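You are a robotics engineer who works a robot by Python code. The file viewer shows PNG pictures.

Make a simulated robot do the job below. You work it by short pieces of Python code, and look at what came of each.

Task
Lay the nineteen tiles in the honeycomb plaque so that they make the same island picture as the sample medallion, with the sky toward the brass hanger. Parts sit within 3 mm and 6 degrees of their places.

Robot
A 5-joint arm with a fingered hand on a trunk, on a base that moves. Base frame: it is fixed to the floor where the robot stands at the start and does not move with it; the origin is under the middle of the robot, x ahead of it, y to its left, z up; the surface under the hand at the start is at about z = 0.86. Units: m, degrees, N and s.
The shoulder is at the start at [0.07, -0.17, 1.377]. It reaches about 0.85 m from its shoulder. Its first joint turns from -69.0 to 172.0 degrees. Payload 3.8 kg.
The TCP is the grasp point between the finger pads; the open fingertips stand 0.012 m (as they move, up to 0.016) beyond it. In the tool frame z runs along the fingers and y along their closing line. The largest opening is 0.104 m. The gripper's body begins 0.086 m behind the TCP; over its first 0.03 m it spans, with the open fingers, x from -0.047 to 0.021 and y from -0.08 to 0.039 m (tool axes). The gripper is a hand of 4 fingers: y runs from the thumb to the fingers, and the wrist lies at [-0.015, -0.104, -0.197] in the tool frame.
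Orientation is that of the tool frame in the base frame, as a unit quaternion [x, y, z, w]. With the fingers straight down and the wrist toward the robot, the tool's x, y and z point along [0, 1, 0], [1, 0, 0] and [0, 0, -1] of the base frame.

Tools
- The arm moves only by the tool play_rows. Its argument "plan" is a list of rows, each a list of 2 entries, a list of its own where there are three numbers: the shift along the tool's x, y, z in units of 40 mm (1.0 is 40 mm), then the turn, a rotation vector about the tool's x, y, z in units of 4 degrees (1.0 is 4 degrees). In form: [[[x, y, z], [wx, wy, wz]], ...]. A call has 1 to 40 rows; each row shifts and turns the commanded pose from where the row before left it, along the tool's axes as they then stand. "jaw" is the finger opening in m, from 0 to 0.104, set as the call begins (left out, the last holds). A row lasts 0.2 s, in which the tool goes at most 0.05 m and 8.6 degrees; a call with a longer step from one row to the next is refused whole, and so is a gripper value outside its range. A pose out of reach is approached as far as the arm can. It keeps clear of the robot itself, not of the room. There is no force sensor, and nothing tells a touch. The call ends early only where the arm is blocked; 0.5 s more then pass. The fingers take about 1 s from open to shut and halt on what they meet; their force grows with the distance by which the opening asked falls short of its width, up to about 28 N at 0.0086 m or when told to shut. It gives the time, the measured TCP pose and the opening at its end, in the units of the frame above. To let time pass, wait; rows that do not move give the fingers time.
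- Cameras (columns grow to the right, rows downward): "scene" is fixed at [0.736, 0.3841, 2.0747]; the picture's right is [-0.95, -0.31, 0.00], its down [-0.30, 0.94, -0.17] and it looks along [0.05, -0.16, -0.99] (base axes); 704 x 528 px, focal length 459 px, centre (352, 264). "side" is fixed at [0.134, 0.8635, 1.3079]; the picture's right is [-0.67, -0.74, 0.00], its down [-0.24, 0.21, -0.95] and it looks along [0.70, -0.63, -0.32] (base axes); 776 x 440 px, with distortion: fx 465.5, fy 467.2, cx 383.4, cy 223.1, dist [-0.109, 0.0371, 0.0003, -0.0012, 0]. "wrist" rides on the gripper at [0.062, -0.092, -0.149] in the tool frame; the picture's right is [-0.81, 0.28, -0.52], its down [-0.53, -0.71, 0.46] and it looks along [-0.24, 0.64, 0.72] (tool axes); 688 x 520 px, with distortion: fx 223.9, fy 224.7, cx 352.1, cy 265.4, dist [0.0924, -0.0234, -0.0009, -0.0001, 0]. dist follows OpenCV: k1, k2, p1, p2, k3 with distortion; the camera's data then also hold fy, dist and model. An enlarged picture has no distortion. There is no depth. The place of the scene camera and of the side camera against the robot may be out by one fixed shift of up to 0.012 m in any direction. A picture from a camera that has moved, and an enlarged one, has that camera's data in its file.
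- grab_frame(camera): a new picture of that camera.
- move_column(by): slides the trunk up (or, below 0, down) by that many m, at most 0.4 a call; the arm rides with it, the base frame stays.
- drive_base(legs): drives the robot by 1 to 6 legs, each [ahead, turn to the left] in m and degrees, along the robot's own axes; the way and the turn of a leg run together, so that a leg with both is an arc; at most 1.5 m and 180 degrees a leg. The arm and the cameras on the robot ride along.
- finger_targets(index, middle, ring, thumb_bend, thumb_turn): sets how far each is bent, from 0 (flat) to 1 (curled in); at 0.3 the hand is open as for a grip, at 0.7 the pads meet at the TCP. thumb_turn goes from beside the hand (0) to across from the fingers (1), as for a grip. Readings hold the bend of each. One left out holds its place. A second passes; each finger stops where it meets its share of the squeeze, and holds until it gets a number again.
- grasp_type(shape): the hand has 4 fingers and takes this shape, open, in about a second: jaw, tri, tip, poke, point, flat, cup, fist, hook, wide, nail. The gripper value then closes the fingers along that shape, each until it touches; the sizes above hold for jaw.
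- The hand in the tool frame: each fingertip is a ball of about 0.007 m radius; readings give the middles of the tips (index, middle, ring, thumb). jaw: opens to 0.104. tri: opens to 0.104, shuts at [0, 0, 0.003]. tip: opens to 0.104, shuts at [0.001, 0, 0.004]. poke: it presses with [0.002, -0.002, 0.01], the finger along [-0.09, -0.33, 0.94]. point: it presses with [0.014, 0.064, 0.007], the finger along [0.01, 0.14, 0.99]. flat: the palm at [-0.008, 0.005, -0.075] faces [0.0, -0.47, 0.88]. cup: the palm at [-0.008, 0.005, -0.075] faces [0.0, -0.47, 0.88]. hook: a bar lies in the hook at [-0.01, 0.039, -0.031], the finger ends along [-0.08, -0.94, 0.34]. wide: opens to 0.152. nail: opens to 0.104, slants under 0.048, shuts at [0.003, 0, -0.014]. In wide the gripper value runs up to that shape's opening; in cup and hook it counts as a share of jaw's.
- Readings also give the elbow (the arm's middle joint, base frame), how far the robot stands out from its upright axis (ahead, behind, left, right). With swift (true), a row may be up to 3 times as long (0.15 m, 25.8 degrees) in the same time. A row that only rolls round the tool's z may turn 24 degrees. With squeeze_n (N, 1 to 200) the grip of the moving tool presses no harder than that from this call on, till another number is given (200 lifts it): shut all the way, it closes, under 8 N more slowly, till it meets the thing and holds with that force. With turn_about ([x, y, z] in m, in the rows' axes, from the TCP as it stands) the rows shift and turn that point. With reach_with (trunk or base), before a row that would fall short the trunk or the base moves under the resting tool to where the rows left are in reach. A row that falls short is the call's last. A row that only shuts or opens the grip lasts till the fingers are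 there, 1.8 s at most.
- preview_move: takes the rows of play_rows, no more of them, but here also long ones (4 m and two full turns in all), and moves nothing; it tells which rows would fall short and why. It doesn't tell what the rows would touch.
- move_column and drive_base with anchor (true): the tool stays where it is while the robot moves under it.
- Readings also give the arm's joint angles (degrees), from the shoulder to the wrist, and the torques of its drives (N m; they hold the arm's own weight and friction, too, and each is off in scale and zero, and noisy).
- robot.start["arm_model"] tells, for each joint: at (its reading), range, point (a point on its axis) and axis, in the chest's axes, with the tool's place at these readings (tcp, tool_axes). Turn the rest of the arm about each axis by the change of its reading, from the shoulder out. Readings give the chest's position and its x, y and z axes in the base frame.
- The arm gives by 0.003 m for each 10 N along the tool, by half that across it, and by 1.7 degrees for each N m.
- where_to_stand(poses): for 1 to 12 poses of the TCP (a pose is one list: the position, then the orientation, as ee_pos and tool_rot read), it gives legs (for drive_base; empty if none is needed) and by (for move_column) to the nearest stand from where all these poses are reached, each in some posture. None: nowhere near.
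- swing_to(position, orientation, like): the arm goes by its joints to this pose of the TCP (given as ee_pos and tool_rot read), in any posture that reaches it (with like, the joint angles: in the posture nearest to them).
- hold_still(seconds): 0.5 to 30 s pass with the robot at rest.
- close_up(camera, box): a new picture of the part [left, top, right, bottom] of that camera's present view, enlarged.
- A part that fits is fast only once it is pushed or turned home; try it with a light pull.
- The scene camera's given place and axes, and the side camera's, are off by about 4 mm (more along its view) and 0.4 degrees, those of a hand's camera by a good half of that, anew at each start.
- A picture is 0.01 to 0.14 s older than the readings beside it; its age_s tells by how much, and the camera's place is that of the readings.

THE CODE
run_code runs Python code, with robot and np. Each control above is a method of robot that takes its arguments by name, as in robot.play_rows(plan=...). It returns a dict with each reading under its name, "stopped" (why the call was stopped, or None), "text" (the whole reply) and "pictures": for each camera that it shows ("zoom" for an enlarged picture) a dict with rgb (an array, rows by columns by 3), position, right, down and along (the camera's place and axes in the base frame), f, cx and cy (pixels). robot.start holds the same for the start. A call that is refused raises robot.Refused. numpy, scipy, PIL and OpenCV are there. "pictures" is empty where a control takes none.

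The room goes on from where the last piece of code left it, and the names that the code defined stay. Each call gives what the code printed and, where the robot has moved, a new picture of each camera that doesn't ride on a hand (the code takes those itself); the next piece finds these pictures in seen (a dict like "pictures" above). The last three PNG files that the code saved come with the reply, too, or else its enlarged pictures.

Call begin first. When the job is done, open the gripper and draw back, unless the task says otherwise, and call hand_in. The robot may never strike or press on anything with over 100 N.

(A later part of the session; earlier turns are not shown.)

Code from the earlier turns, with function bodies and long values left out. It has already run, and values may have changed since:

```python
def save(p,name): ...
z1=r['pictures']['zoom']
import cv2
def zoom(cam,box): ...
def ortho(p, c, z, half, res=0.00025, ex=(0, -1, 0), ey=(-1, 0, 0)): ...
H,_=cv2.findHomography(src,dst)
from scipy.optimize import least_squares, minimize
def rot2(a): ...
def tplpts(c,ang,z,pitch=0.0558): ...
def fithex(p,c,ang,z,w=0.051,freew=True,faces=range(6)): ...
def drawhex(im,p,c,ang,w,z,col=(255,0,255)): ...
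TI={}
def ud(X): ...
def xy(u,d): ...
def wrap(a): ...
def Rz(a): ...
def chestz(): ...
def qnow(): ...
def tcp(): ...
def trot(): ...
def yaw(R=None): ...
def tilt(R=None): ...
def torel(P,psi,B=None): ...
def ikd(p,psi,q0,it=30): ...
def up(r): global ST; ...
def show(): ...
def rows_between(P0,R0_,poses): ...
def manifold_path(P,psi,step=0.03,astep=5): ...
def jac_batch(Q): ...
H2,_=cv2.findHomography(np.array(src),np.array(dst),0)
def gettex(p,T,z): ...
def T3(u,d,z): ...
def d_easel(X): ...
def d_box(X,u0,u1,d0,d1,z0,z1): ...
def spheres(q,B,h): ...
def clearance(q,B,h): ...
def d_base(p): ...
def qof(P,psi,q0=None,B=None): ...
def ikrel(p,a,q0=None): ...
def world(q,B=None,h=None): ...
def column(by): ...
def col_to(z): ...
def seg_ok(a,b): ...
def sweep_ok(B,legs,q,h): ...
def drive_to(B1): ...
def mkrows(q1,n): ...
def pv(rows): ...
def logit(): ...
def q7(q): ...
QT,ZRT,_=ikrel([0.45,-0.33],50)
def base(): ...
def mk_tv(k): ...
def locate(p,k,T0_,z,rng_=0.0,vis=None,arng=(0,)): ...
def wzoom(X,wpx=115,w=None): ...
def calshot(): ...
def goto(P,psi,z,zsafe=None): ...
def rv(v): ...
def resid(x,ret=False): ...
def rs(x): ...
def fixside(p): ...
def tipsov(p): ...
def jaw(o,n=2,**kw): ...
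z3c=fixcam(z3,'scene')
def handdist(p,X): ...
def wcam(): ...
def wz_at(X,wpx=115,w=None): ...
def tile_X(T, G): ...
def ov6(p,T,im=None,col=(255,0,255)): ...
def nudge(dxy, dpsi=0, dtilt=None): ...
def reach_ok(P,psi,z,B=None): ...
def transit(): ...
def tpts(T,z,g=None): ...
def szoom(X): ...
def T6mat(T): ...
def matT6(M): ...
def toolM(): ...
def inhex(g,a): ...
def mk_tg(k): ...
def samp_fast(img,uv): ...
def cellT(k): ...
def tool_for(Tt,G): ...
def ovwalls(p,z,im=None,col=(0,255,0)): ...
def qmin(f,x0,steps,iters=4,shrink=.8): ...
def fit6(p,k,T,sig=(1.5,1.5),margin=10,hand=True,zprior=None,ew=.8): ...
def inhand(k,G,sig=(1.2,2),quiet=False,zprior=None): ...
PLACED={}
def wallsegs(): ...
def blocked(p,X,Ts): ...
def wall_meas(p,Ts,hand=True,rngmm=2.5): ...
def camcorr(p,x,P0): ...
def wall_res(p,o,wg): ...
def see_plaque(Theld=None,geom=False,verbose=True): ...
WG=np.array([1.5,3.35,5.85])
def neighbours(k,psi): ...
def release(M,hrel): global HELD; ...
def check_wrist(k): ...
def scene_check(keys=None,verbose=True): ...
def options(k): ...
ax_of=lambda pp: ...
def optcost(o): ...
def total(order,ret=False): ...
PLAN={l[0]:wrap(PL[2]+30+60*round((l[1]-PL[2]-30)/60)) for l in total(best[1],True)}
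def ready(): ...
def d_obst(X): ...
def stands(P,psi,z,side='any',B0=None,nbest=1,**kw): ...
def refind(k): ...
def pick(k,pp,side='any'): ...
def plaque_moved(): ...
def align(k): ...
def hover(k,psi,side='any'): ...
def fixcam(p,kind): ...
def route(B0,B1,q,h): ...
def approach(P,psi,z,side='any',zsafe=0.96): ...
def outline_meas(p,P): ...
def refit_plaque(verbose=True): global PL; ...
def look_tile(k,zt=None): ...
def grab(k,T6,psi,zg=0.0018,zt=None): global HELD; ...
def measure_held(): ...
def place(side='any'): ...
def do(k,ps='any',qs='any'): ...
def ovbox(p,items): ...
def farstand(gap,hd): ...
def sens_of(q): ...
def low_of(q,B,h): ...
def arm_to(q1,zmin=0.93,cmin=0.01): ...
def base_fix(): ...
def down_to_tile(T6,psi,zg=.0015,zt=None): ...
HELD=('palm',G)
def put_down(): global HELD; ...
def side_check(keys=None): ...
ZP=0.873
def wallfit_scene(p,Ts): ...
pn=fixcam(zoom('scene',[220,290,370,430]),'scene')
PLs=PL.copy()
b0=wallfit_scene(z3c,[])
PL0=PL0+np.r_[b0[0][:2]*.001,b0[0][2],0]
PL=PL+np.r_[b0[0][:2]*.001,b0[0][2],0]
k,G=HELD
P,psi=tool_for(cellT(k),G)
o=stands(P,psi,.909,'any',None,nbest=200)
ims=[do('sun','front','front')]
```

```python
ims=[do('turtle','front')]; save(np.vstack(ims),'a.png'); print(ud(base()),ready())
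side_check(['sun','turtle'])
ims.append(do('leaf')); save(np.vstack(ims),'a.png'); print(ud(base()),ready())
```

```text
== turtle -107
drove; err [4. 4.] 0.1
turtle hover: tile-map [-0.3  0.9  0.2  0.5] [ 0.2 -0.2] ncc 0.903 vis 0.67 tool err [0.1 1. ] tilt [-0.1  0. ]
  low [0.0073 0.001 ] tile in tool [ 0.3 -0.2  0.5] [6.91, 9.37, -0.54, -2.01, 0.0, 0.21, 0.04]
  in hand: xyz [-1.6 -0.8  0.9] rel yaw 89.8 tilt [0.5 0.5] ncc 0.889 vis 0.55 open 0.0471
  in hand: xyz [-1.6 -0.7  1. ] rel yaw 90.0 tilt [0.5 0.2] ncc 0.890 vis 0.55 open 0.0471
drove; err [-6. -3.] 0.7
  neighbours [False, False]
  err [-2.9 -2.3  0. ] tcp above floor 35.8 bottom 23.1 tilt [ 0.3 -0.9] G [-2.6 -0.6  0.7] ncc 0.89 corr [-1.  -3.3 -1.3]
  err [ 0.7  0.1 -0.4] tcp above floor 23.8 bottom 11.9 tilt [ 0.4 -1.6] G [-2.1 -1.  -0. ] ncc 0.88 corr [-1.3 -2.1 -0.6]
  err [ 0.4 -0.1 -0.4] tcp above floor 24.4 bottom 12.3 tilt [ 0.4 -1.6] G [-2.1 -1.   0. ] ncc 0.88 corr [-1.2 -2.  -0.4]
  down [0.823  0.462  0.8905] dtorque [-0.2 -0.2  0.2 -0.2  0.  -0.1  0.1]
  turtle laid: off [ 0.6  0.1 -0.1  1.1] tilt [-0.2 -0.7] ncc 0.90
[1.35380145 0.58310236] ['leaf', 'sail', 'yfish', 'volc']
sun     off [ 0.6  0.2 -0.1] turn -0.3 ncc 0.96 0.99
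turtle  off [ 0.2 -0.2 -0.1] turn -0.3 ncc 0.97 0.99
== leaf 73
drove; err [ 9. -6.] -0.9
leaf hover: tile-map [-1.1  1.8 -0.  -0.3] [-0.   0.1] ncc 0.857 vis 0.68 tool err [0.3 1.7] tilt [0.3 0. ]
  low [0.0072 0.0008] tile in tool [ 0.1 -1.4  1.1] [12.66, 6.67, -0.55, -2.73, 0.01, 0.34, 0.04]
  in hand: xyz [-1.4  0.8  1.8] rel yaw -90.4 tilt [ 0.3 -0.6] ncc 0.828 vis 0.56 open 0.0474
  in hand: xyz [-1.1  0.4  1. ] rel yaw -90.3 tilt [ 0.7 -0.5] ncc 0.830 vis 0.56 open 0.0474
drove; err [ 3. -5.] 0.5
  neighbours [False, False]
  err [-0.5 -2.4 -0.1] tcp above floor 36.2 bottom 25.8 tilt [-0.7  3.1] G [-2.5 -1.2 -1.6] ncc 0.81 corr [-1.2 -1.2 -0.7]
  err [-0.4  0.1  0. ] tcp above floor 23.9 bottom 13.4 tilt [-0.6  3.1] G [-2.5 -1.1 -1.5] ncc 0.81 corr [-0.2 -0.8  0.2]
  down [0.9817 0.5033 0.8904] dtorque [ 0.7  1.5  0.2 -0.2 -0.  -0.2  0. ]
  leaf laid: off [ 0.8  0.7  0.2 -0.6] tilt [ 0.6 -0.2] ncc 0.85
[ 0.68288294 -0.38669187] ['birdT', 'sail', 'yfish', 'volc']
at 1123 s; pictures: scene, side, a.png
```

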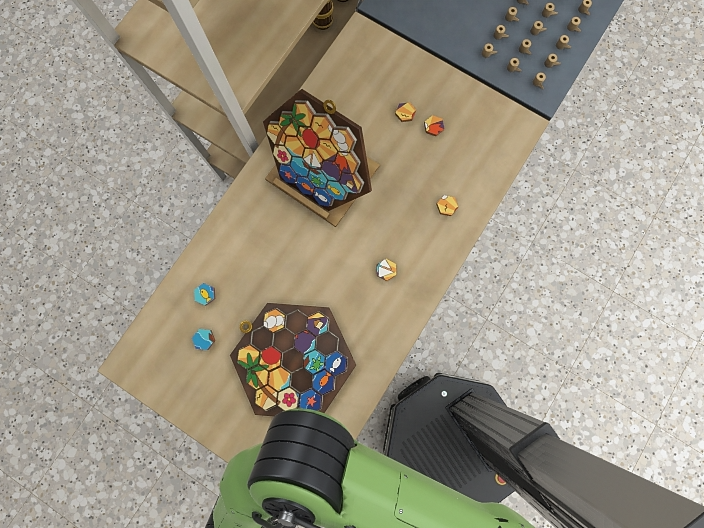

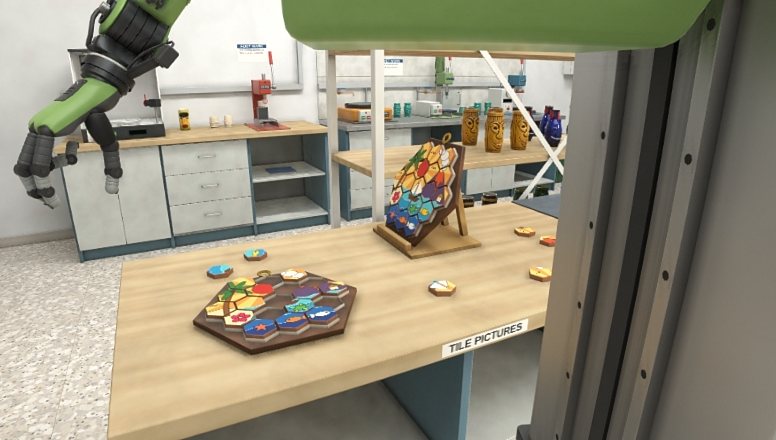

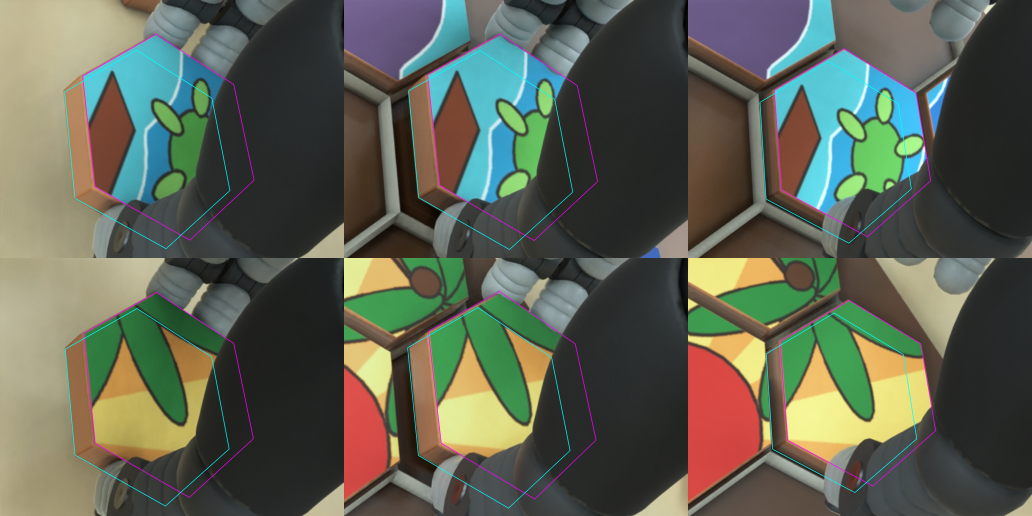

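```python
ims=[do('birdT','front','front')]; save(np.vstack(ims),'a.png'); print(ud(base()),ready())
ims.append(do('volc','front','front')); save(np.vstack(ims),'a.png'); print(ud(base()),ready())
```

```text
== birdT 13
drove; err [ 1. -1.] 0.3
birdT hover: tile-map [-1.   1.1  0.1 -0. ] [-0.   0.1] ncc 0.898 vis 0.66 tool err [-0.4  0.2] tilt [0. 0.]
  low [0.0079 0.0004] tile in tool [1.6 0.  0.4] [0.3, 9.62, -0.4, -1.56, 0.04, 0.2, 0.01]
  in hand: xyz [ 0.5 -2.8 -0.3] rel yaw -30.3 tilt [0.6 0.8] ncc 0.880 vis 0.59 open 0.0472
  in hand: xyz [ 0.5 -2.5  0. ] rel yaw -30.5 tilt [0.6 0.7] ncc 0.880 vis 0.59 open 0.047
drove; err [ 4. -4.] -0.0
  neighbours [False, False]
  err [ 0.3 -1.   0.1] tcp above floor 36.7 bottom 25.8 tilt [0.2 1.3] G [ 0.  -3.3 -1.1] ncc 0.88 corr [ 0.5 -0.1 -0.9]
  err [-1.  -0.7  0.1] tcp above floor 25.3 bottom 14.4 tilt [0.1 1.3] G [ 0.  -3.3 -1.1] ncc 0.88 corr [-0.1 -1.2 -1.6]
  err [-1.2  1.1 -0.7] tcp above floor 25.1 bottom 15.1 tilt [0.9 1.8] G [ 0.8 -3.8 -1.9] ncc 0.87 corr [-0.7 -1.4 -0.5]
  err [0.7 0.1 0.5] tcp above floor 24.6 bottom 13.8 tilt [1.1 1.1] G [ 0.  -3.4 -1.2] ncc 0.87 corr [-0.4 -1.3 -1.6]
  down [0.9725 0.449  0.8924] dtorque [ 0.1 -0.2 -0.1  0.4  0.  -0.1 -0. ]
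  birdT laid: off [-0.2  0.7  0.5  1.6] tilt [0.3 0.3] ncc 0.89
[ 0.74593104 -0.38533639] ['sail', 'yfish', 'volc']
== volc 73
drove; err [-0. 10.] 0.0
volc hover: tile-map [ 0.  -0.4 -0.1  0.1] [ 0.1 -0.2] ncc 0.865 vis 0.63 tool err [1.3 0.2] tilt [-0.  -0.1]
  low [0.0067 0.0013] tile in tool [ 1.  -1.2  1.2] [8.55, 10.05, -0.07, -2.8, 0.01, 0.22, 0.06]
  in hand: xyz [ 0.8 -2.4  1.4] rel yaw -91.9 tilt [0.6 0.2] ncc 0.871 vis 0.61 open 0.0465
  in hand: xyz [ 0.5 -2.7  1. ] rel yaw -91.0 tilt [0.2 0.2] ncc 0.874 vis 0.60 open 0.0465
drove; err [5. 6.] -0.6
  neighbours [False, False]
  err [-0.7 -0.7 -0.2] tcp above floor 36.6 bottom 25.1 tilt [-1.  -0.4] G [ 1.3 -3.8 -0.5] ncc 0.88 corr [-0.3  0.2 -0.3]
  err [-0.5 -0.3  0.3] tcp above floor 23.6 bottom 12.2 tilt [-0.9 -0.4] G [ 1.3 -3.8 -0.6] ncc 0.88 corr [-0.2  0.5  0.1]
  down [0.8984 0.3833 0.8913] dtorque [ 0.7  0.8 -0.   0.2 -0.1 -0.  -0. ]
  volc laid: off [-0.3 -0.4  0.2  2.2] tilt [-0.4  0.3] ncc 0.87
[ 0.43536106 -0.3904297 ] ['sail', 'yfish']
at 1222 s; pictures: scene, side, a.png
```

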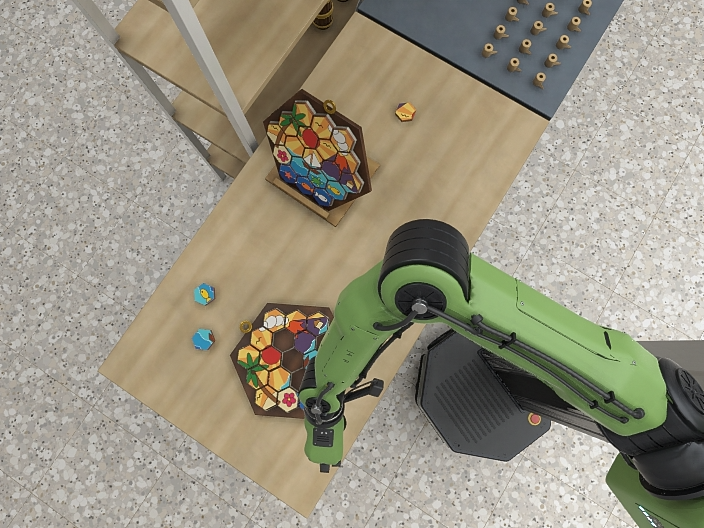

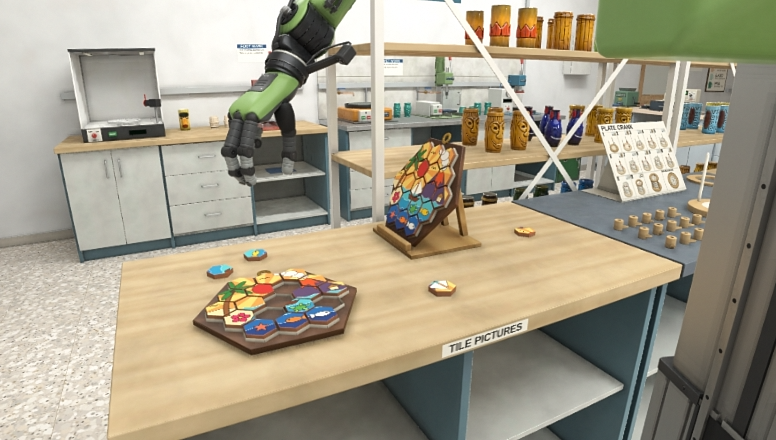

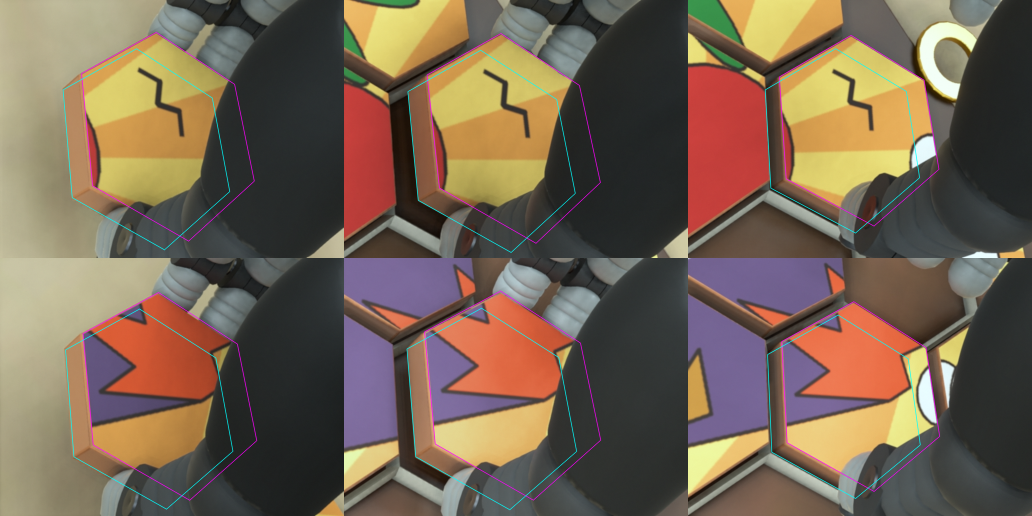

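```python
ims=[do('sail','front')]; save(np.vstack(ims),'a.png'); print(ud(base()),ready())
refit_plaque(); side_check(); save(fixcam(zoom('scene',[220,290,370,430]),'scene'),'b.png')
```

```text
== sail -47
drove; err [-0. -0.] 0.8
sail hover: tile-map [1.5 0.8 0.2 1.3] [0.3 0.3] ncc 0.917 vis 0.63 tool err [ 1.5 -0.3] tilt [ 0.2 -0.1]
  low [0.0052 0.0017] tile in tool [-0.2 -0.   0.4] [11.36, 6.01, -0.4, -2.1, -0.02, 0.36, 0.04]
  in hand: xyz [-0.4 -4.3 -1.5] rel yaw 31.0 tilt [-0.2 -0.1] ncc 0.901 vis 0.56 open 0.046
  in hand: xyz [-0.8 -3.9 -1. ] rel yaw 30.9 tilt [0.2 0.3] ncc 0.899 vis 0.56 open 0.0467
drove; err [-0.  5.] 0.3
  neighbours [False, False]
  err [-1.4 -0.5 -0.2] tcp above floor 35.3 bottom 26.4 tilt [ 2.2 -0.9] G [-1.  -5.6 -3.1] ncc 0.89 corr [-1.6 -2.3  0. ]
  err [-0.6  0.6 -0.3] tcp above floor 24.0 bottom 15.6 tilt [ 2.3 -0.8] G [-0.9 -5.9 -3.6] ncc 0.89 corr [-1.5 -2.2 -0.4]
  err [0.1 0.9 0.1] tcp above floor 24.8 bottom 16.7 tilt [ 2.5 -0.7] G [-0.7 -6.1 -3.9] ncc 0.89 corr [-0.2 -1.8 -0. ]
  err [ 0.1 -0.1  0.1] tcp above floor 25.6 bottom 17.6 tilt [ 2.6 -0.7] G [-0.7 -6.2 -4. ] ncc 0.89 corr [-1.1 -1.9 -0.7]
  down [0.8785 0.473  0.8911] dtorque [-1.  -1.  -0.1 -0.  -0.  -0.1 -0. ]
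  sail laid: off [0.1 1.8 0.5 3.3] tilt [ 1.1 -0.3] ncc 0.90
[ 1.36393205 -0.00910168] ['yfish', 'sea', 'birdR']
  plaque vs start [-0.33 -0.9  -0.15] n 111 res 0.14 True
rays    off [-0.2  0.4 -0.1] turn 0.4 ncc 0.98 1.00
wfish   off [ 0.7 -0.2 -0.1] turn -0.1 ncc 0.98 0.99
flower  off [ 0.8  0.8 -0.1] turn -0.2 ncc 0.98 0.99
cloud   off [0.6 0.5 0. ] turn 0.3 ncc 0.93 0.98
hut     off [-0.1  0.7  0. ] turn 0.2 ncc 0.96 0.99
ofish   off [ 0.4 -0.5 -0.1] turn 0.3 ncc 0.99 0.99
trunk   off [ 0.5 -0.2 -0.1] turn 1.2 ncc 0.98 0.99
star    off [ 0.5  0.5 -0.2] turn 0.2 ncc 0.98 0.99
palm    off [ 0.2 -0.  -0. ] turn -0.1 ncc 0.99 0.99
purple  off [-0.1  0.1 -0.1] turn 0.2 ncc 0.97 0.99
sun     off [ 0.7  0.1 -0.1] turn -0.3 ncc 0.97 0.99
turtle  off [ 0.2 -0.3 -0.1] turn -0.3 ncc 0.97 0.99
leaf    off [ 0.7  0.5 -0.1] turn 0.2 ncc 0.99 1.00
birdT   off [ 0.8  0.4 -0. ] turn 0.2 ncc 0.94 0.99
volc    off [ 0.6  0.4 -0. ] turn 0.2 ncc 0.96 0.99
sail    off [ 0.6 -0.1  0. ] turn 0.3 ncc 0.97 0.99
at 1286 s; pictures: scene, side, a.png, b.png
```

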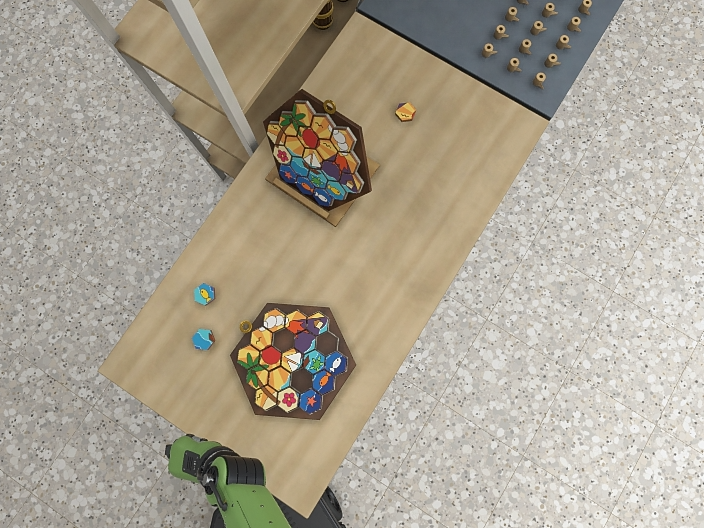

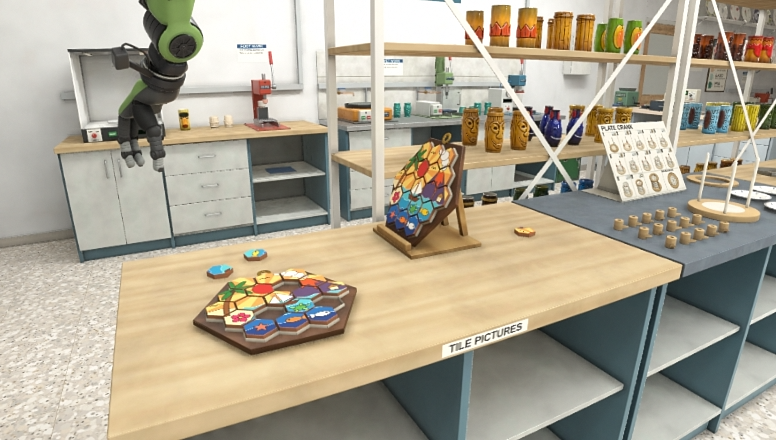

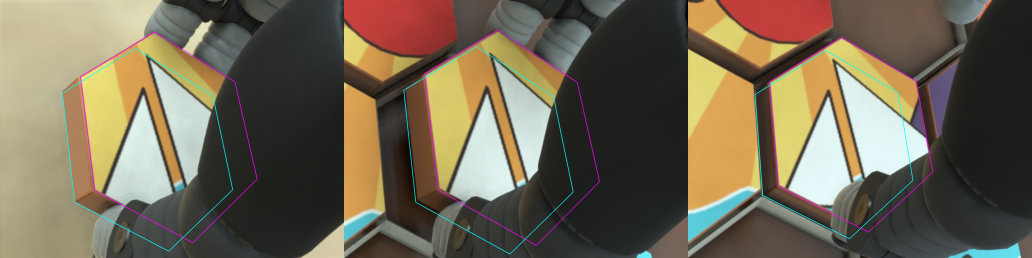

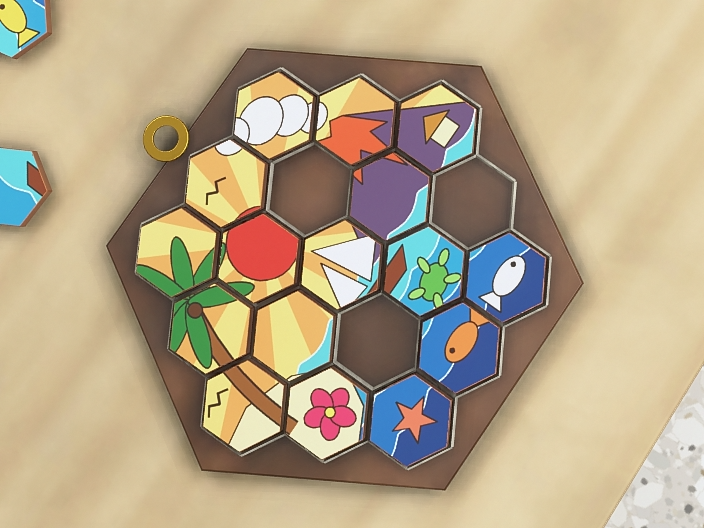

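```python
GZ=0.001
def measure_held():
    global HELD
    k,G=HELD; G,p,T,n=inhand(k,G,sig=(.3,2.5),quiet=True,zprior=GZ); HELD=(k,G); g=G[:3,3]
    assert n>.6 and abs(g[0])<.007 and abs(g[1])<.007 and -.004<g[2]<.005,('tile has slipped',n,g)
    M,pw,_=see_plaque(T,verbose=True); Tt=matT6(M@G); C=cellT(k)
    bot=tile_X(Tt,np.array([[0,0,-.012]]))[0]; e=np.r_[bot[:2]-C[:2],wrap(Tt[2]-C[2])]
    print('  err',(e*[1000,1000,1]).round(1),'tcp above floor %.1f'%((M[2,3]-ZP)*1000),'bottom %.1f'%((bot[2]-ZP)*1000),'tilt',Tt[4:].round(1),'G',(g*1000).round(1),'ncc %.2f'%n)
    return e,M,Tt,ov6(p,T)
def hover_cell(side):
    k,G=HELD; P,psi=tool_for(cellT(k),G); approach(P,psi,0.912,side); return align(k)
k='sea'; im0=pick(k,PLAN[k]); refit_plaque(False)
M,hrel,im=hover_cell('front'); save(im,'a.png'); inhand(k,HELD[1],sig=(5,5))
p=szoom(np.r_[cellT(k)[:2],ZP+.026]); save(ov6(p,np.r_[cellT(k),M[2,3]-GZ,0,0]),'b.png')
```

```text
drove; err [-1.  2.] 0.1
sea hover: tile-map [ 2.   2.1 -0.1  0.4] [-0.  -0.1] ncc 0.961 vis 0.66 tool err [-0.6  1.4] tilt [-0.1 -0.2]
  low [0.0047 0.0023 0.002 ] tile in tool [1.8 0.4 1.6] [11.8, 8.32, -0.78, -2.77, 0.04, -0.26, 0.07]
  in hand: xyz [1.3 0.  1.2] rel yaw -90.7 tilt [0.2 0.1] ncc 0.969 vis 0.62 open 0.0475
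  in hand: xyz [1.2 0.2 1.3] rel yaw -91.0 tilt [ 0.9 -0.4] ncc 0.969 vis 0.62 open 0.0474
drove; err [3. 1.] -0.3
  neighbours [True, True]
  plaque: corr [-0.54 -0.37 -0.46 -0.02  0.05  0.11] sd [0.1  0.11 0.21] walls [0, 3, 0] tiles ['star', 'turtle', 'ofish', 'sun', 'purple', 'wfish'] rms 0.73
  err [ 0.6 -0.3  0.4] tcp above floor 39.1 bottom 26.2 tilt [-0.7 -0.7] G [ 0.3 -0.2  0.9] ncc 0.96
  plaque: corr [ 0.43  0.04 -0.33 -0.01  0.03  0.09] sd [0.09 0.09 0.2 ] walls [0, 2, 0] tiles ['turtle', 'ofish', 'star', 'purple', 'wfish', 'sun'] rms 0.82
  err [-0.2 -0.4  0.1] tcp above floor 27.1 bottom 14.4 tilt [-0.3 -1.6] G [ 1.2 -0.   0.7] ncc 0.95
  in hand: xyz [ 1.4 -0.4  0.2] rel yaw -90.9 tilt [-0.6 -1. ] ncc 0.936 vis 0.60 open 0.0467
at 1331 s; pictures: scene, side, a.png, b.png
```

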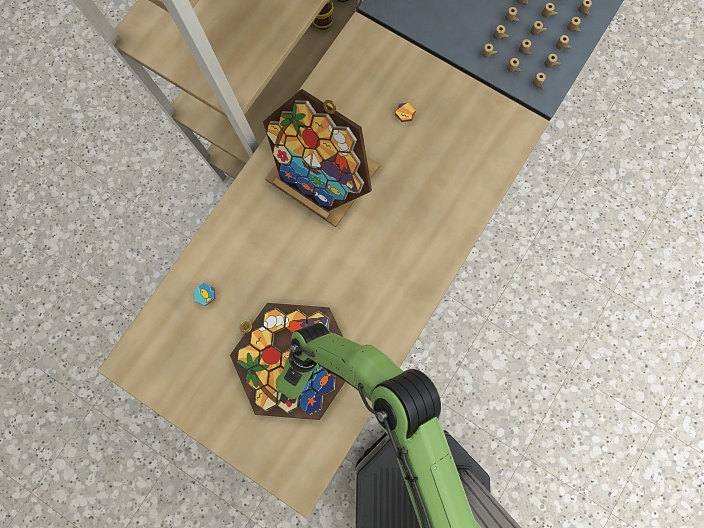

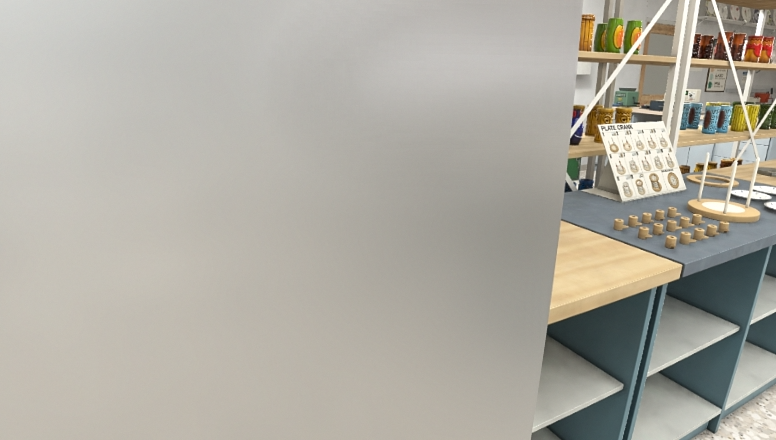

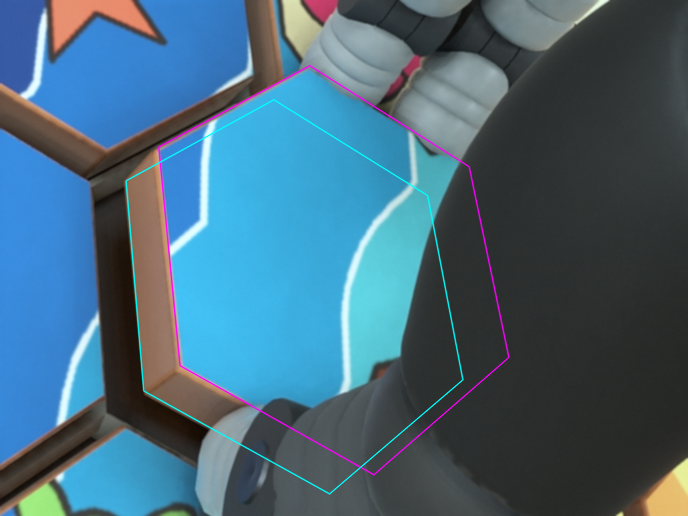

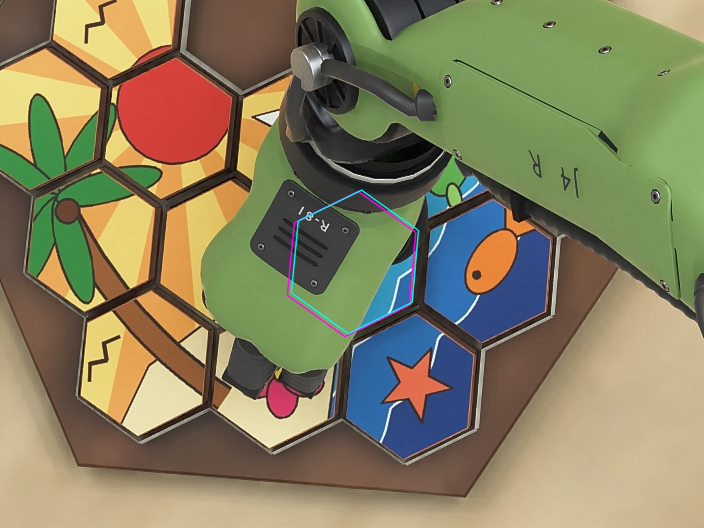

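```python
im2,Tt=release(M,hrel); save(im2,'a.png'); transit()
```

```text
down [0.8362 0.5168 0.8995] dtorque [-0.1 -0.3 -0.1  0.1  0.  -0.1  0. ]
  sea laid: off [-0.1 -0.2 -0.6  1.6] tilt [0.2 1. ] ncc 0.95
at 1339 s; pictures: scene, side, a.png
```

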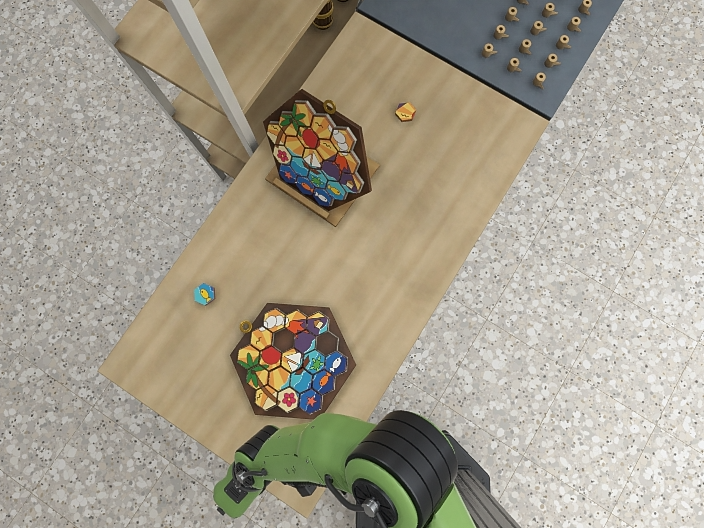

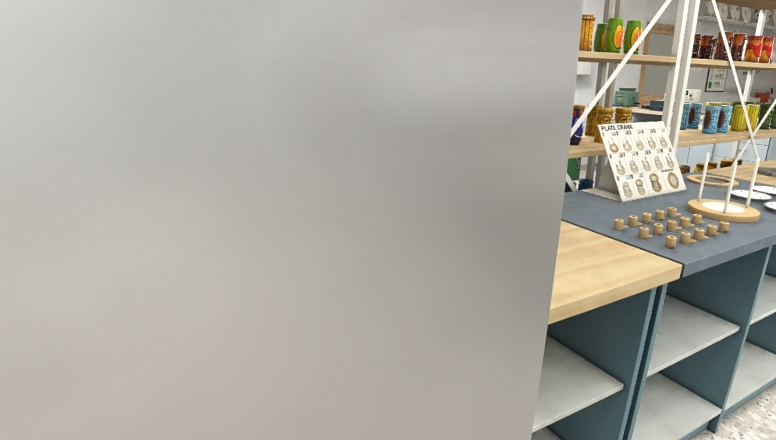

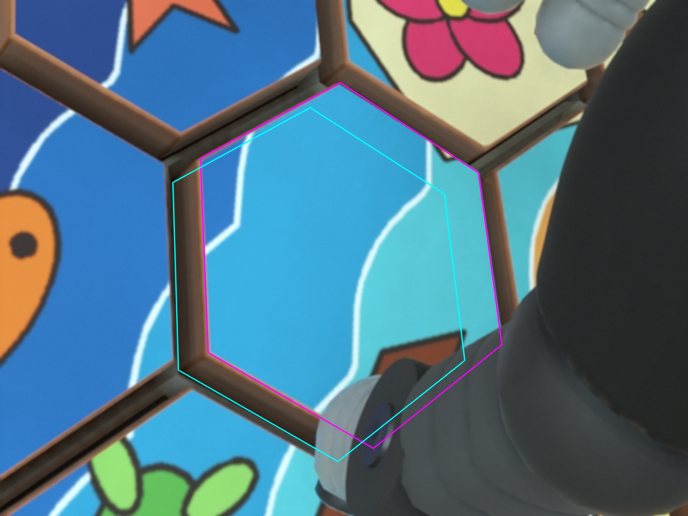

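```python
k='yfish'; im0=pick(k,PLAN[k]); refit_plaque(False); scene_check(verbose=False); side_check(['sea'])
M,hrel,im=hover_cell('front'); inhand(k,HELD[1],sig=(5,5))
p=szoom(np.r_[cellT(k)[:2],ZP+.026]); save(ov6(p,np.r_[cellT(k),M[2,3]-GZ,0,0]),'b.png')
im2,Tt=release(M,hrel); save(np.hstack([im,im2]),'a.png'); transit()
```

```text
Traceback (most recent call last):
  File "code37", line 40, in pick
    refind(k); psi=pp-wrap(PL[2]-TI[k][2]); p,T6,n=hover(k,psi,side)
                                                   ~~~~~^^^^^^^^^^^^
  File "code39", line 31, in hover
    approach(TI[k],psi,0.915,side)
    ~~~~~~~~^^^^^^^^^^^^^^^^^^^^^^
  File "code45", line 27, in approach
    drive_to(a[1])
    ~~~~~~~~^^^^^^
  File "code15", line 80, in drive_to
    B1=np.array(B1,float); rt=route(base(),B1,qnow(),chestz()); assert rt,'no route'
                                                                       ^^
AssertionError: no route
at 1340 s; pictures: scene, side, 2346_zoom.png
```

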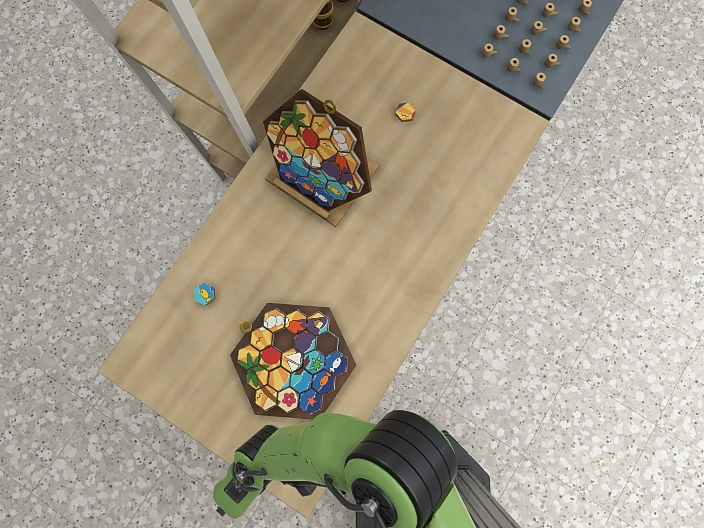

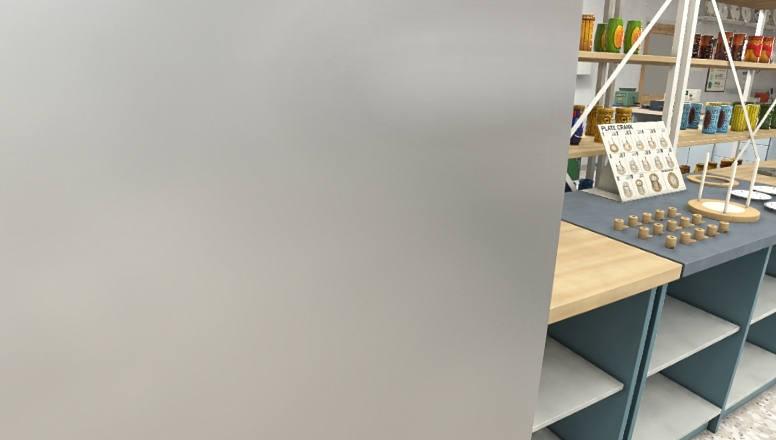

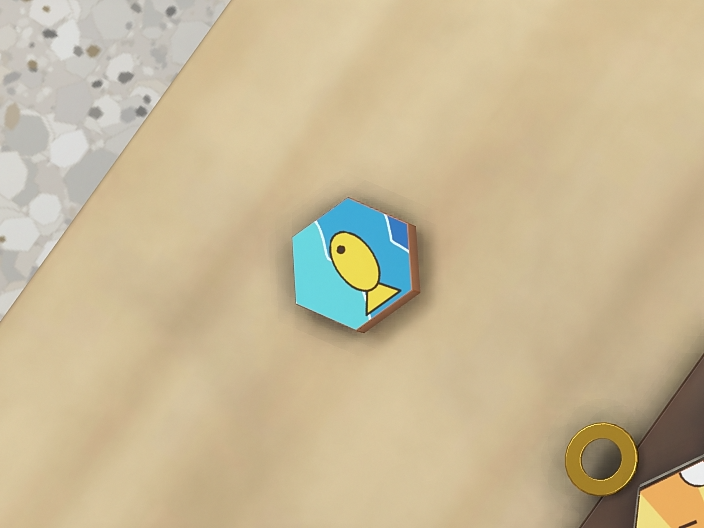

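```python
k='yfish'; turn=wrap(PL[2]-TI[k][2]); C=cellT(k)
for pp in (PL[2]-30,PL[2]-90):
    a=[x for x in stands(TI[k],pp-turn,.915,'any',base(),nbest=60) if ud(x[1])[0]<1.45]; b=[x for x in stands(C,pp,.912,'any',None,nbest=60) if ud(x[1])[0]<1.45]
    print(round(pp),len(a),len(b))
    if a and b: print('  ',ud(a[0][1]).round(2),a[0][1][2].round(),bool(route(base(),a[0][1],QT,1.486)),'|',ud(b[0][1]).round(2),b[0][1][2].round(),b[0][2].round(2),round(sens_of(b[0][2][4:9]),1),bool(route(a[0][1],b[0][1],QT,1.486)))
```

```text
-47 60 60
   [1.34 0.35] -29.0 True | [1.36 0.18] -48.0 [  0.44  -0.62  -0.34   1.25 -52.82 104.38  64.58  26.19 103.39] 10.1 True
-107 60 60
   [1.36 0.18] -15.0 True | [1.35 0.51] -33.0 [ -0.05  -0.81  -0.45 -73.38 -56.99  63.24  24.29  25.49 126.07] 15.1 True
at 1340 s; pictures: none, as the robot has not moved
```

```python
PLAN['yfish']=PL[2]-30
k='yfish'; im0=pick(k,PLAN[k]); refit_plaque(False); scene_check(verbose=False); side_check(['sea'])
M,hrel,im=hover_cell('any'); inhand(k,HELD[1],sig=(5,5))
p=szoom(np.r_[cellT(k)[:2],ZP+.026]); save(ov6(p,np.r_[cellT(k),M[2,3]-GZ,0,0]),'b.png')
im2,Tt=release(M,hrel); save(np.hstack([im,im2]),'a.png'); transit()
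```

```text
drove; err [ 0. 10.] -0.1
yfish hover: tile-map [ 0.5  1.3 -0.   0.5] [ 0.1 -0.2] ncc 0.860 vis 0.66 tool err [-0.3  0.1] tilt [ 0.1 -0.1]
  low [0.0064 0.0007] tile in tool [1.1 0.5 0.2] [7.71, 9.35, -0.32, -2.96, 0.03, 0.2, -0.05]
  in hand: xyz [ 0.4 -1.1  0.4] rel yaw 29.6 tilt [1.6 1.7] ncc 0.825 vis 0.59 open 0.0479
  in hand: xyz [ 0.1 -0.9  1.2] rel yaw 29.8 tilt [1.7 0.9] ncc 0.827 vis 0.60 open 0.0471
sea     off [ 0.6  0.5 -0. ] turn -0.8 ncc 0.98 1.00
  neighbours [True, True]
  plaque: corr [ 0.08 -1.03  0.23 -0.01 -0.09  0.09] sd [0.11 0.12 0.3 ] walls [0, 0, 0] tiles ['purple', 'turtle', 'wfish', 'volc', 'sail', 'ofish'] rms 0.16
  err [ 0.8 -2.2  0.3] tcp above floor 40.4 bottom 27.8 tilt [ 1.4 -1.5] G [-0.1 -1.3  0.6] ncc 0.85
  plaque: corr [-0.18 -2.38 -0.33  0.03 -0.   -0.02] sd [0.09 0.1  0.28] walls [0, 0, 0] tiles ['turtle', 'wfish', 'purple', 'ofish', 'sail', 'volc'] rms 0.10
  err [-0.1  0.6 -0. ] tcp above floor 27.6 bottom 15.2 tilt [ 1.8 -1.8] G [ 0.  -1.5  0.4] ncc 0.83
  in hand: xyz [ 0.5 -2.3 -1. ] rel yaw 29.9 tilt [ 2.2 -1. ] ncc 0.825 vis 0.58 open 0.0473
  down [0.8036 0.41   0.8989] dtorque [ 0.4  0.3  0.1  0.1  0.  -0.1 -0. ]
  yfish laid: off [ 0.3  0.8 -0.3  1.2] tilt [-0.1 -1. ] ncc 0.84
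at 1388 s; pictures: scene, side, b.png, a.png
```

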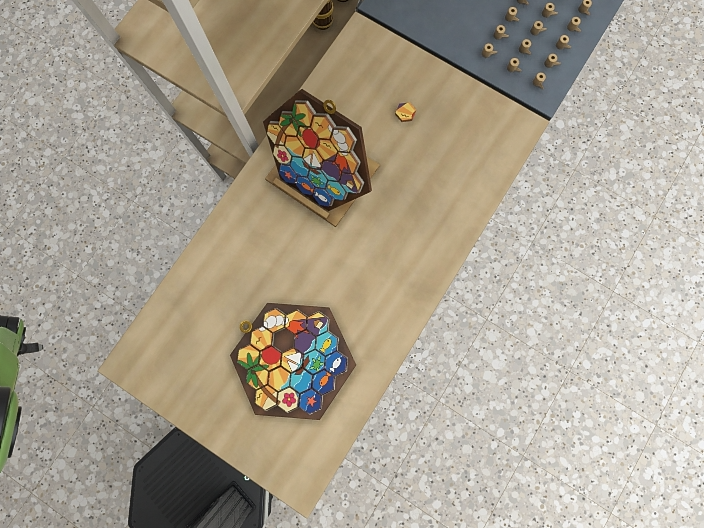

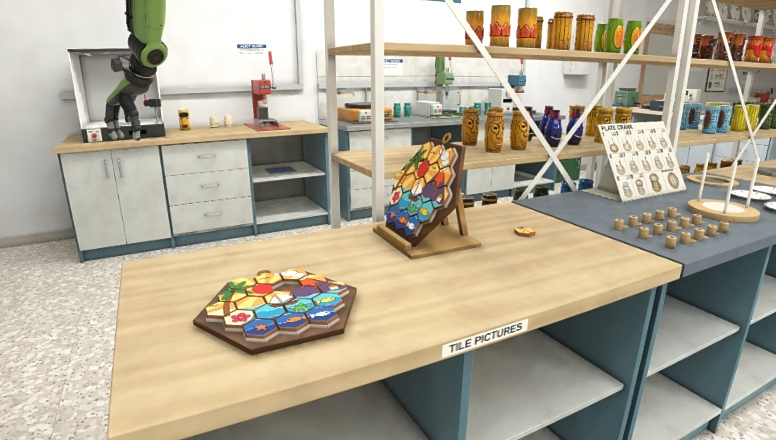

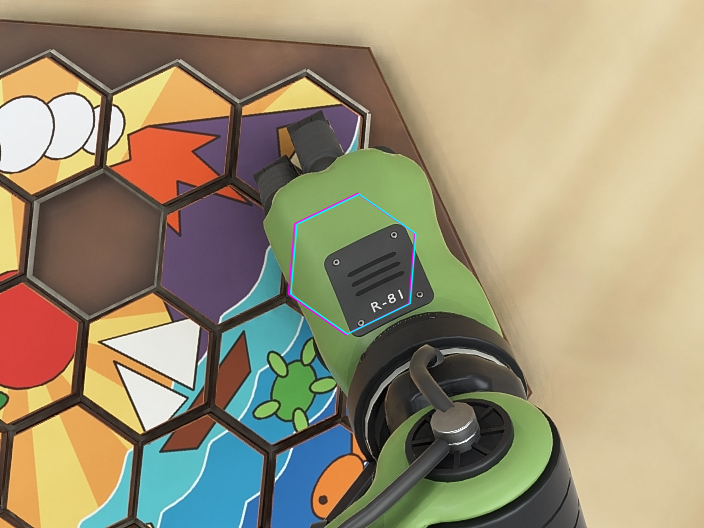

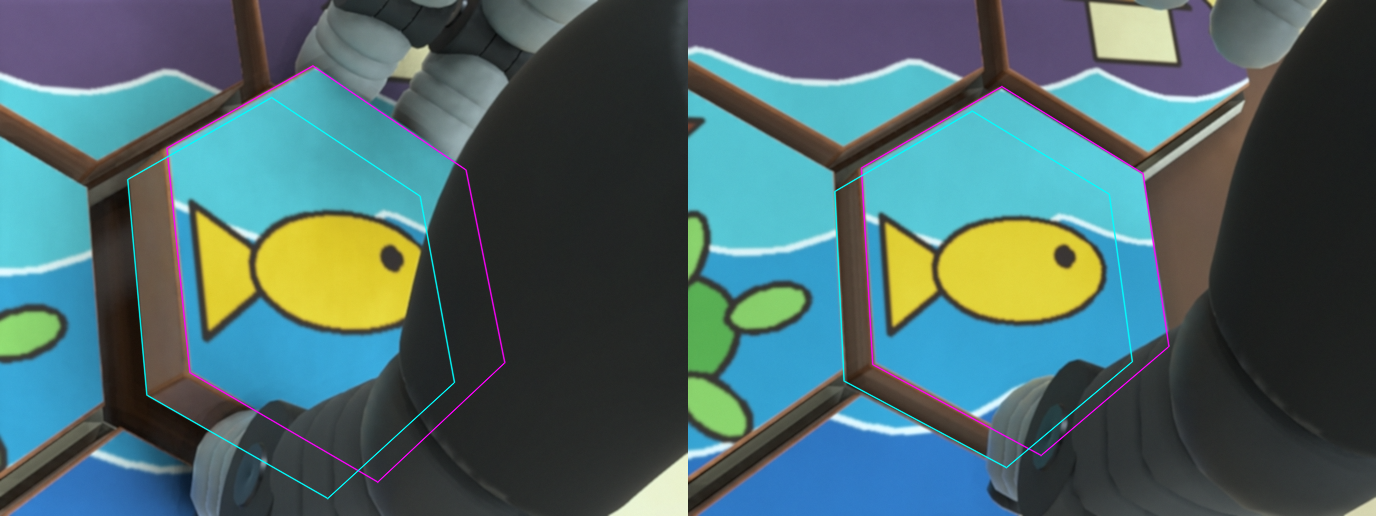

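```python
k='birdR'; im0=pick(k,PLAN[k],'front'); refit_plaque(False); scene_check(verbose=False); side_check(['yfish'])
M,hrel,im=hover_cell('any'); inhand(k,HELD[1],sig=(5,5))
im2,Tt=release(M,hrel); save(np.hstack([im,im2]),'a.png'); transit()
```

```text
drove; err [-1. -2.] 0.0
birdR hover: tile-map [0.  0.6 0.1 0.6] [ 0.2 -0.2] ncc 0.902 vis 0.67 tool err [1.1 1.2] tilt [ 0.1 -0.1]
  low [0.0065 0.0011] tile in tool [ 1.9 -0.6  0.5] [5.8, 12.14, -0.58, -2.79, 0.03, 0.0, 0.08]
  in hand: xyz [ 1.2 -2.6  0.9] rel yaw 29.2 tilt [-0.1 -0.2] ncc 0.887 vis 0.62 open 0.0468
  in hand: xyz [ 1.4 -2.9  0.4] rel yaw 29.2 tilt [-0.2 -0.1] ncc 0.886 vis 0.62 open 0.0468
yfish   off [ 0.5  0.3 -0.1] turn -0.4 ncc 0.97 0.99
drove; err [-3. -5.] 0.3
  neighbours [True, True]
  plaque: corr [-0.18 -1.82  0.55 -0.15  0.   -0.17] sd [0.11 0.1  0.19] walls [0, 0, 0] tiles ['sail', 'sun', 'hut', 'turtle', 'leaf', 'rays'] rms 0.15
  err [-0.5 -2.5  0.9] tcp above floor 39.1 bottom 26.3 tilt [-0.2  0.3] G [ 1.  -2.9  0.7] ncc 0.88
  plaque: corr [-0.55 -2.27 -0.28  0.06 -0.01  0.09] sd [0.09 0.09 0.19] walls [0, 0, 0] tiles ['sun', 'sail', 'leaf', 'hut', 'rays', 'turtle'] rms 0.40
  err [-0.4  0.6  0. ] tcp above floor 27.8 bottom 15.2 tilt [-0.  -0.2] G [ 1.2 -3.   0.6] ncc 0.87
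  plaque: corr [-1.22 -1.78 -0.64  0.06 -0.02  0.07] sd [0.09 0.09 0.18] walls [0, 0, 0] tiles ['sun', 'sail', 'leaf', 'hut', 'rays', 'turtle'] rms 0.27
  err [ 0.3  1.  -1.2] tcp above floor 27.8 bottom 15.3 tilt [ 0.8 -2.6] G [ 1.5 -3.1  0.5] ncc 0.87
  plaque: corr [ 0.1  -2.36 -0.19 -0.04  0.02  0.  ] sd [0.1  0.1  0.19] walls [0, 0, 0] tiles ['sail', 'sun', 'hut', 'turtle', 'leaf', 'yfish'] rms 0.11
  err [-0.   0.   0.7] tcp above floor 30.0 bottom 17.5 tilt [ 1.  -2.5] G [ 1.  -3.   0.5] ncc 0.88
  in hand: xyz [ 1.6 -4.3 -1.6] rel yaw 29.6 tilt [ 1.9 -1.5] ncc 0.873 vis 0.60 open 0.0471
  down [0.9141 0.4346 0.8993] dtorque [-0.2  0.5 -0.3  0.3 -0.  -0.  -0. ]
  birdR laid: off [-0.2  1.1  1.   1.7] tilt [ 0.6 -1.3] ncc 0.89
at 1463 s; pictures: scene, side, a.png
```

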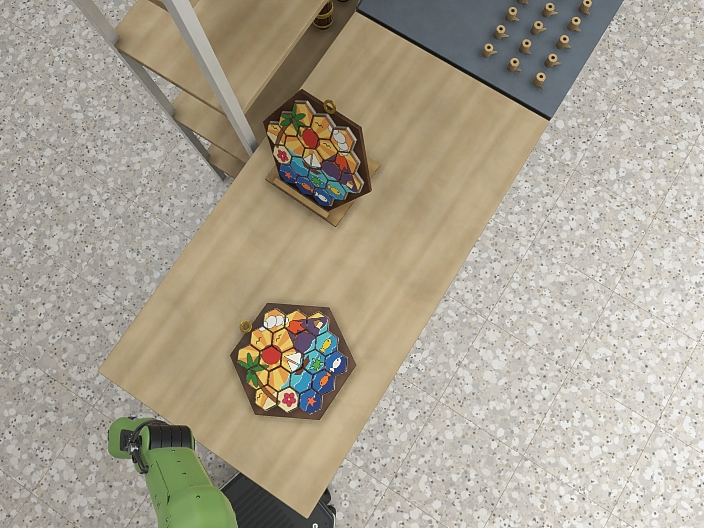

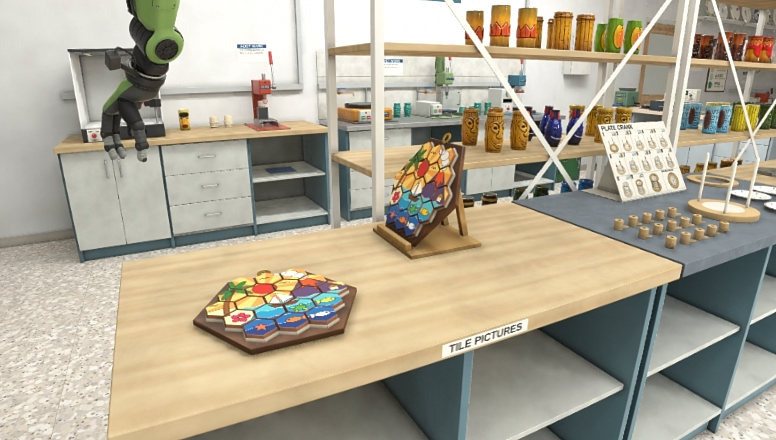

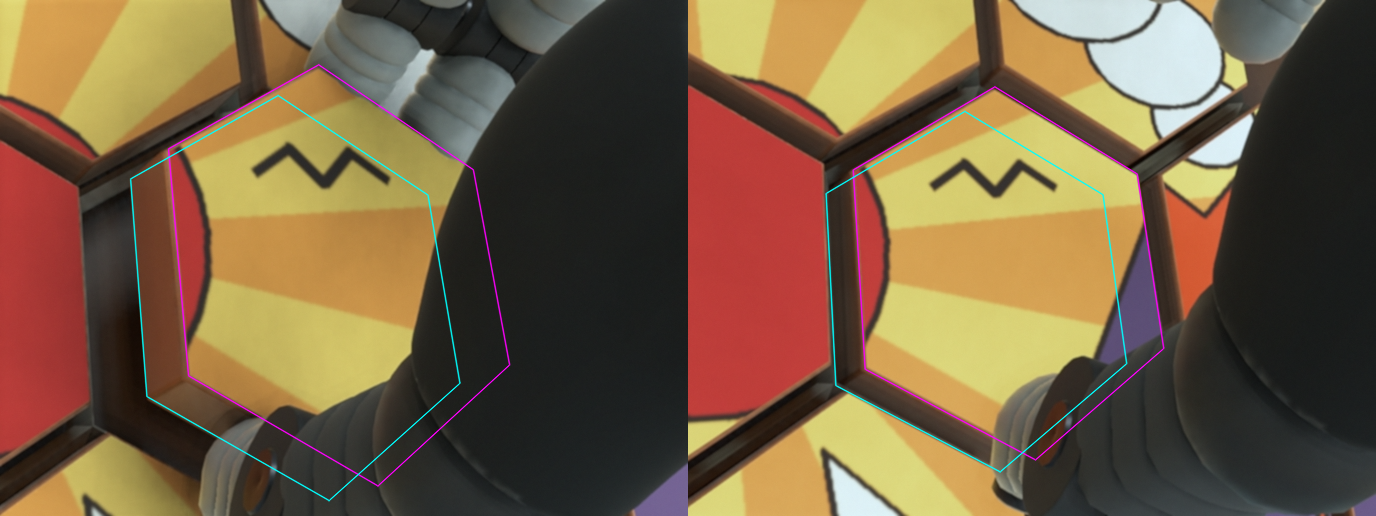

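```python
jaw(0.104); up(robot.hold_still(seconds=3)); show()
refit_plaque(); scene_check(verbose=False); side_check(); print(len(PLACED))
pn=fixcam(zoom('scene',[210,285,380,435]),'scene'); a=PL[2]
mine=ortho(pn,PL[:2],ZP+.012,0.18,0.00056,np.r_[rot2(a-90)@[1,0],0],np.r_[rot2(a-90)@[0,-1],0])
zn=zoom('scene',[250,80,390,230])
Hs=H@H2@np.array([[1.8,0,500-1.8*321],[0,1.8,500-1.8*321],[0,0,1]])
sm=cv2.warpPerspective(np.asarray(zn['rgb']).astype(np.uint8),Hs,mine.shape[:2],flags=cv2.WARP_INVERSE_MAP|cv2.INTER_CUBIC)
save(np.hstack([mine,sm]),'a.png'); save(zoom('side',[185,255,365,360]),'b.png')
g0=cv2.cvtColor(np.asarray(z1['rgb']).astype(np.uint8),cv2.COLOR_RGB2GRAY).astype(np.float32)[120:500,170:540]; g1=cv2.cvtColor(np.asarray(zn['rgb']).astype(np.uint8),cv2.COLOR_RGB2GRAY).astype(np.float32)[120:500,170:540]
print('sample shift px',cv2.phaseCorrelate(g0,g1))
```

```text
t 1467.8 tcp [1.0502 0.6677 1.1717] yaw 18.8 tilt [ 0.2 -0.1] q [-46.1 121.3 105.6  16.6  82.1] h 1.486 B [  0.8361       1.1817     -31.08461901] open 0.1034
  plaque vs start [-0.33 -0.9  -0.15] n 111 res 0.13 True
rays    off [-0.2  0.4 -0.1] turn 0.4 ncc 0.98 1.00
wfish   off [ 0.7 -0.2 -0.1] turn -0.1 ncc 0.98 0.99
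flower  off [ 0.8  0.8 -0.1] turn -0.2 ncc 0.98 0.99
cloud   off [0.6 0.5 0. ] turn 0.3 ncc 0.93 0.98
hut     off [-0.1  0.7  0. ] turn 0.2 ncc 0.96 0.99
ofish   off [ 0.4 -0.5 -0.1] turn 0.3 ncc 0.99 0.99
trunk   off [ 0.5 -0.1 -0.1] turn 1.2 ncc 0.97 0.99
star    off [ 0.5  0.5 -0.2] turn 0.2 ncc 0.98 0.99
palm    off [ 0.2 -0.  -0. ] turn -0.0 ncc 0.98 0.99
purple  off [-0.1  0.2 -0.1] turn 0.2 ncc 0.97 0.99
sun     off [ 0.7  0.1 -0.1] turn -0.3 ncc 0.96 0.99
turtle  off [ 0.2 -0.3 -0.1] turn -0.3 ncc 0.97 0.99
leaf    off [ 0.7  0.5 -0.1] turn 0.2 ncc 0.99 1.00
birdT   off [ 0.8  0.4 -0. ] turn 0.2 ncc 0.94 0.99
volc    off [ 0.6  0.4 -0. ] turn 0.2 ncc 0.96 0.99
sail    off [ 0.6 -0.1  0. ] turn 0.3 ncc 0.97 0.99
sea     off [ 0.7  0.5 -0. ] turn -0.8 ncc 0.97 0.99
yfish   off [ 0.5  0.3 -0.1] turn -0.4 ncc 0.97 0.99
birdR   off [0.2 0.2 0.1] turn 0.7 ncc 0.96 0.99
19
sample shift px ((0.5066751318324236, -0.0018273371442774078), 0.9929053377575344)
at 1468 s; pictures: scene, side, a.png, b.png
```

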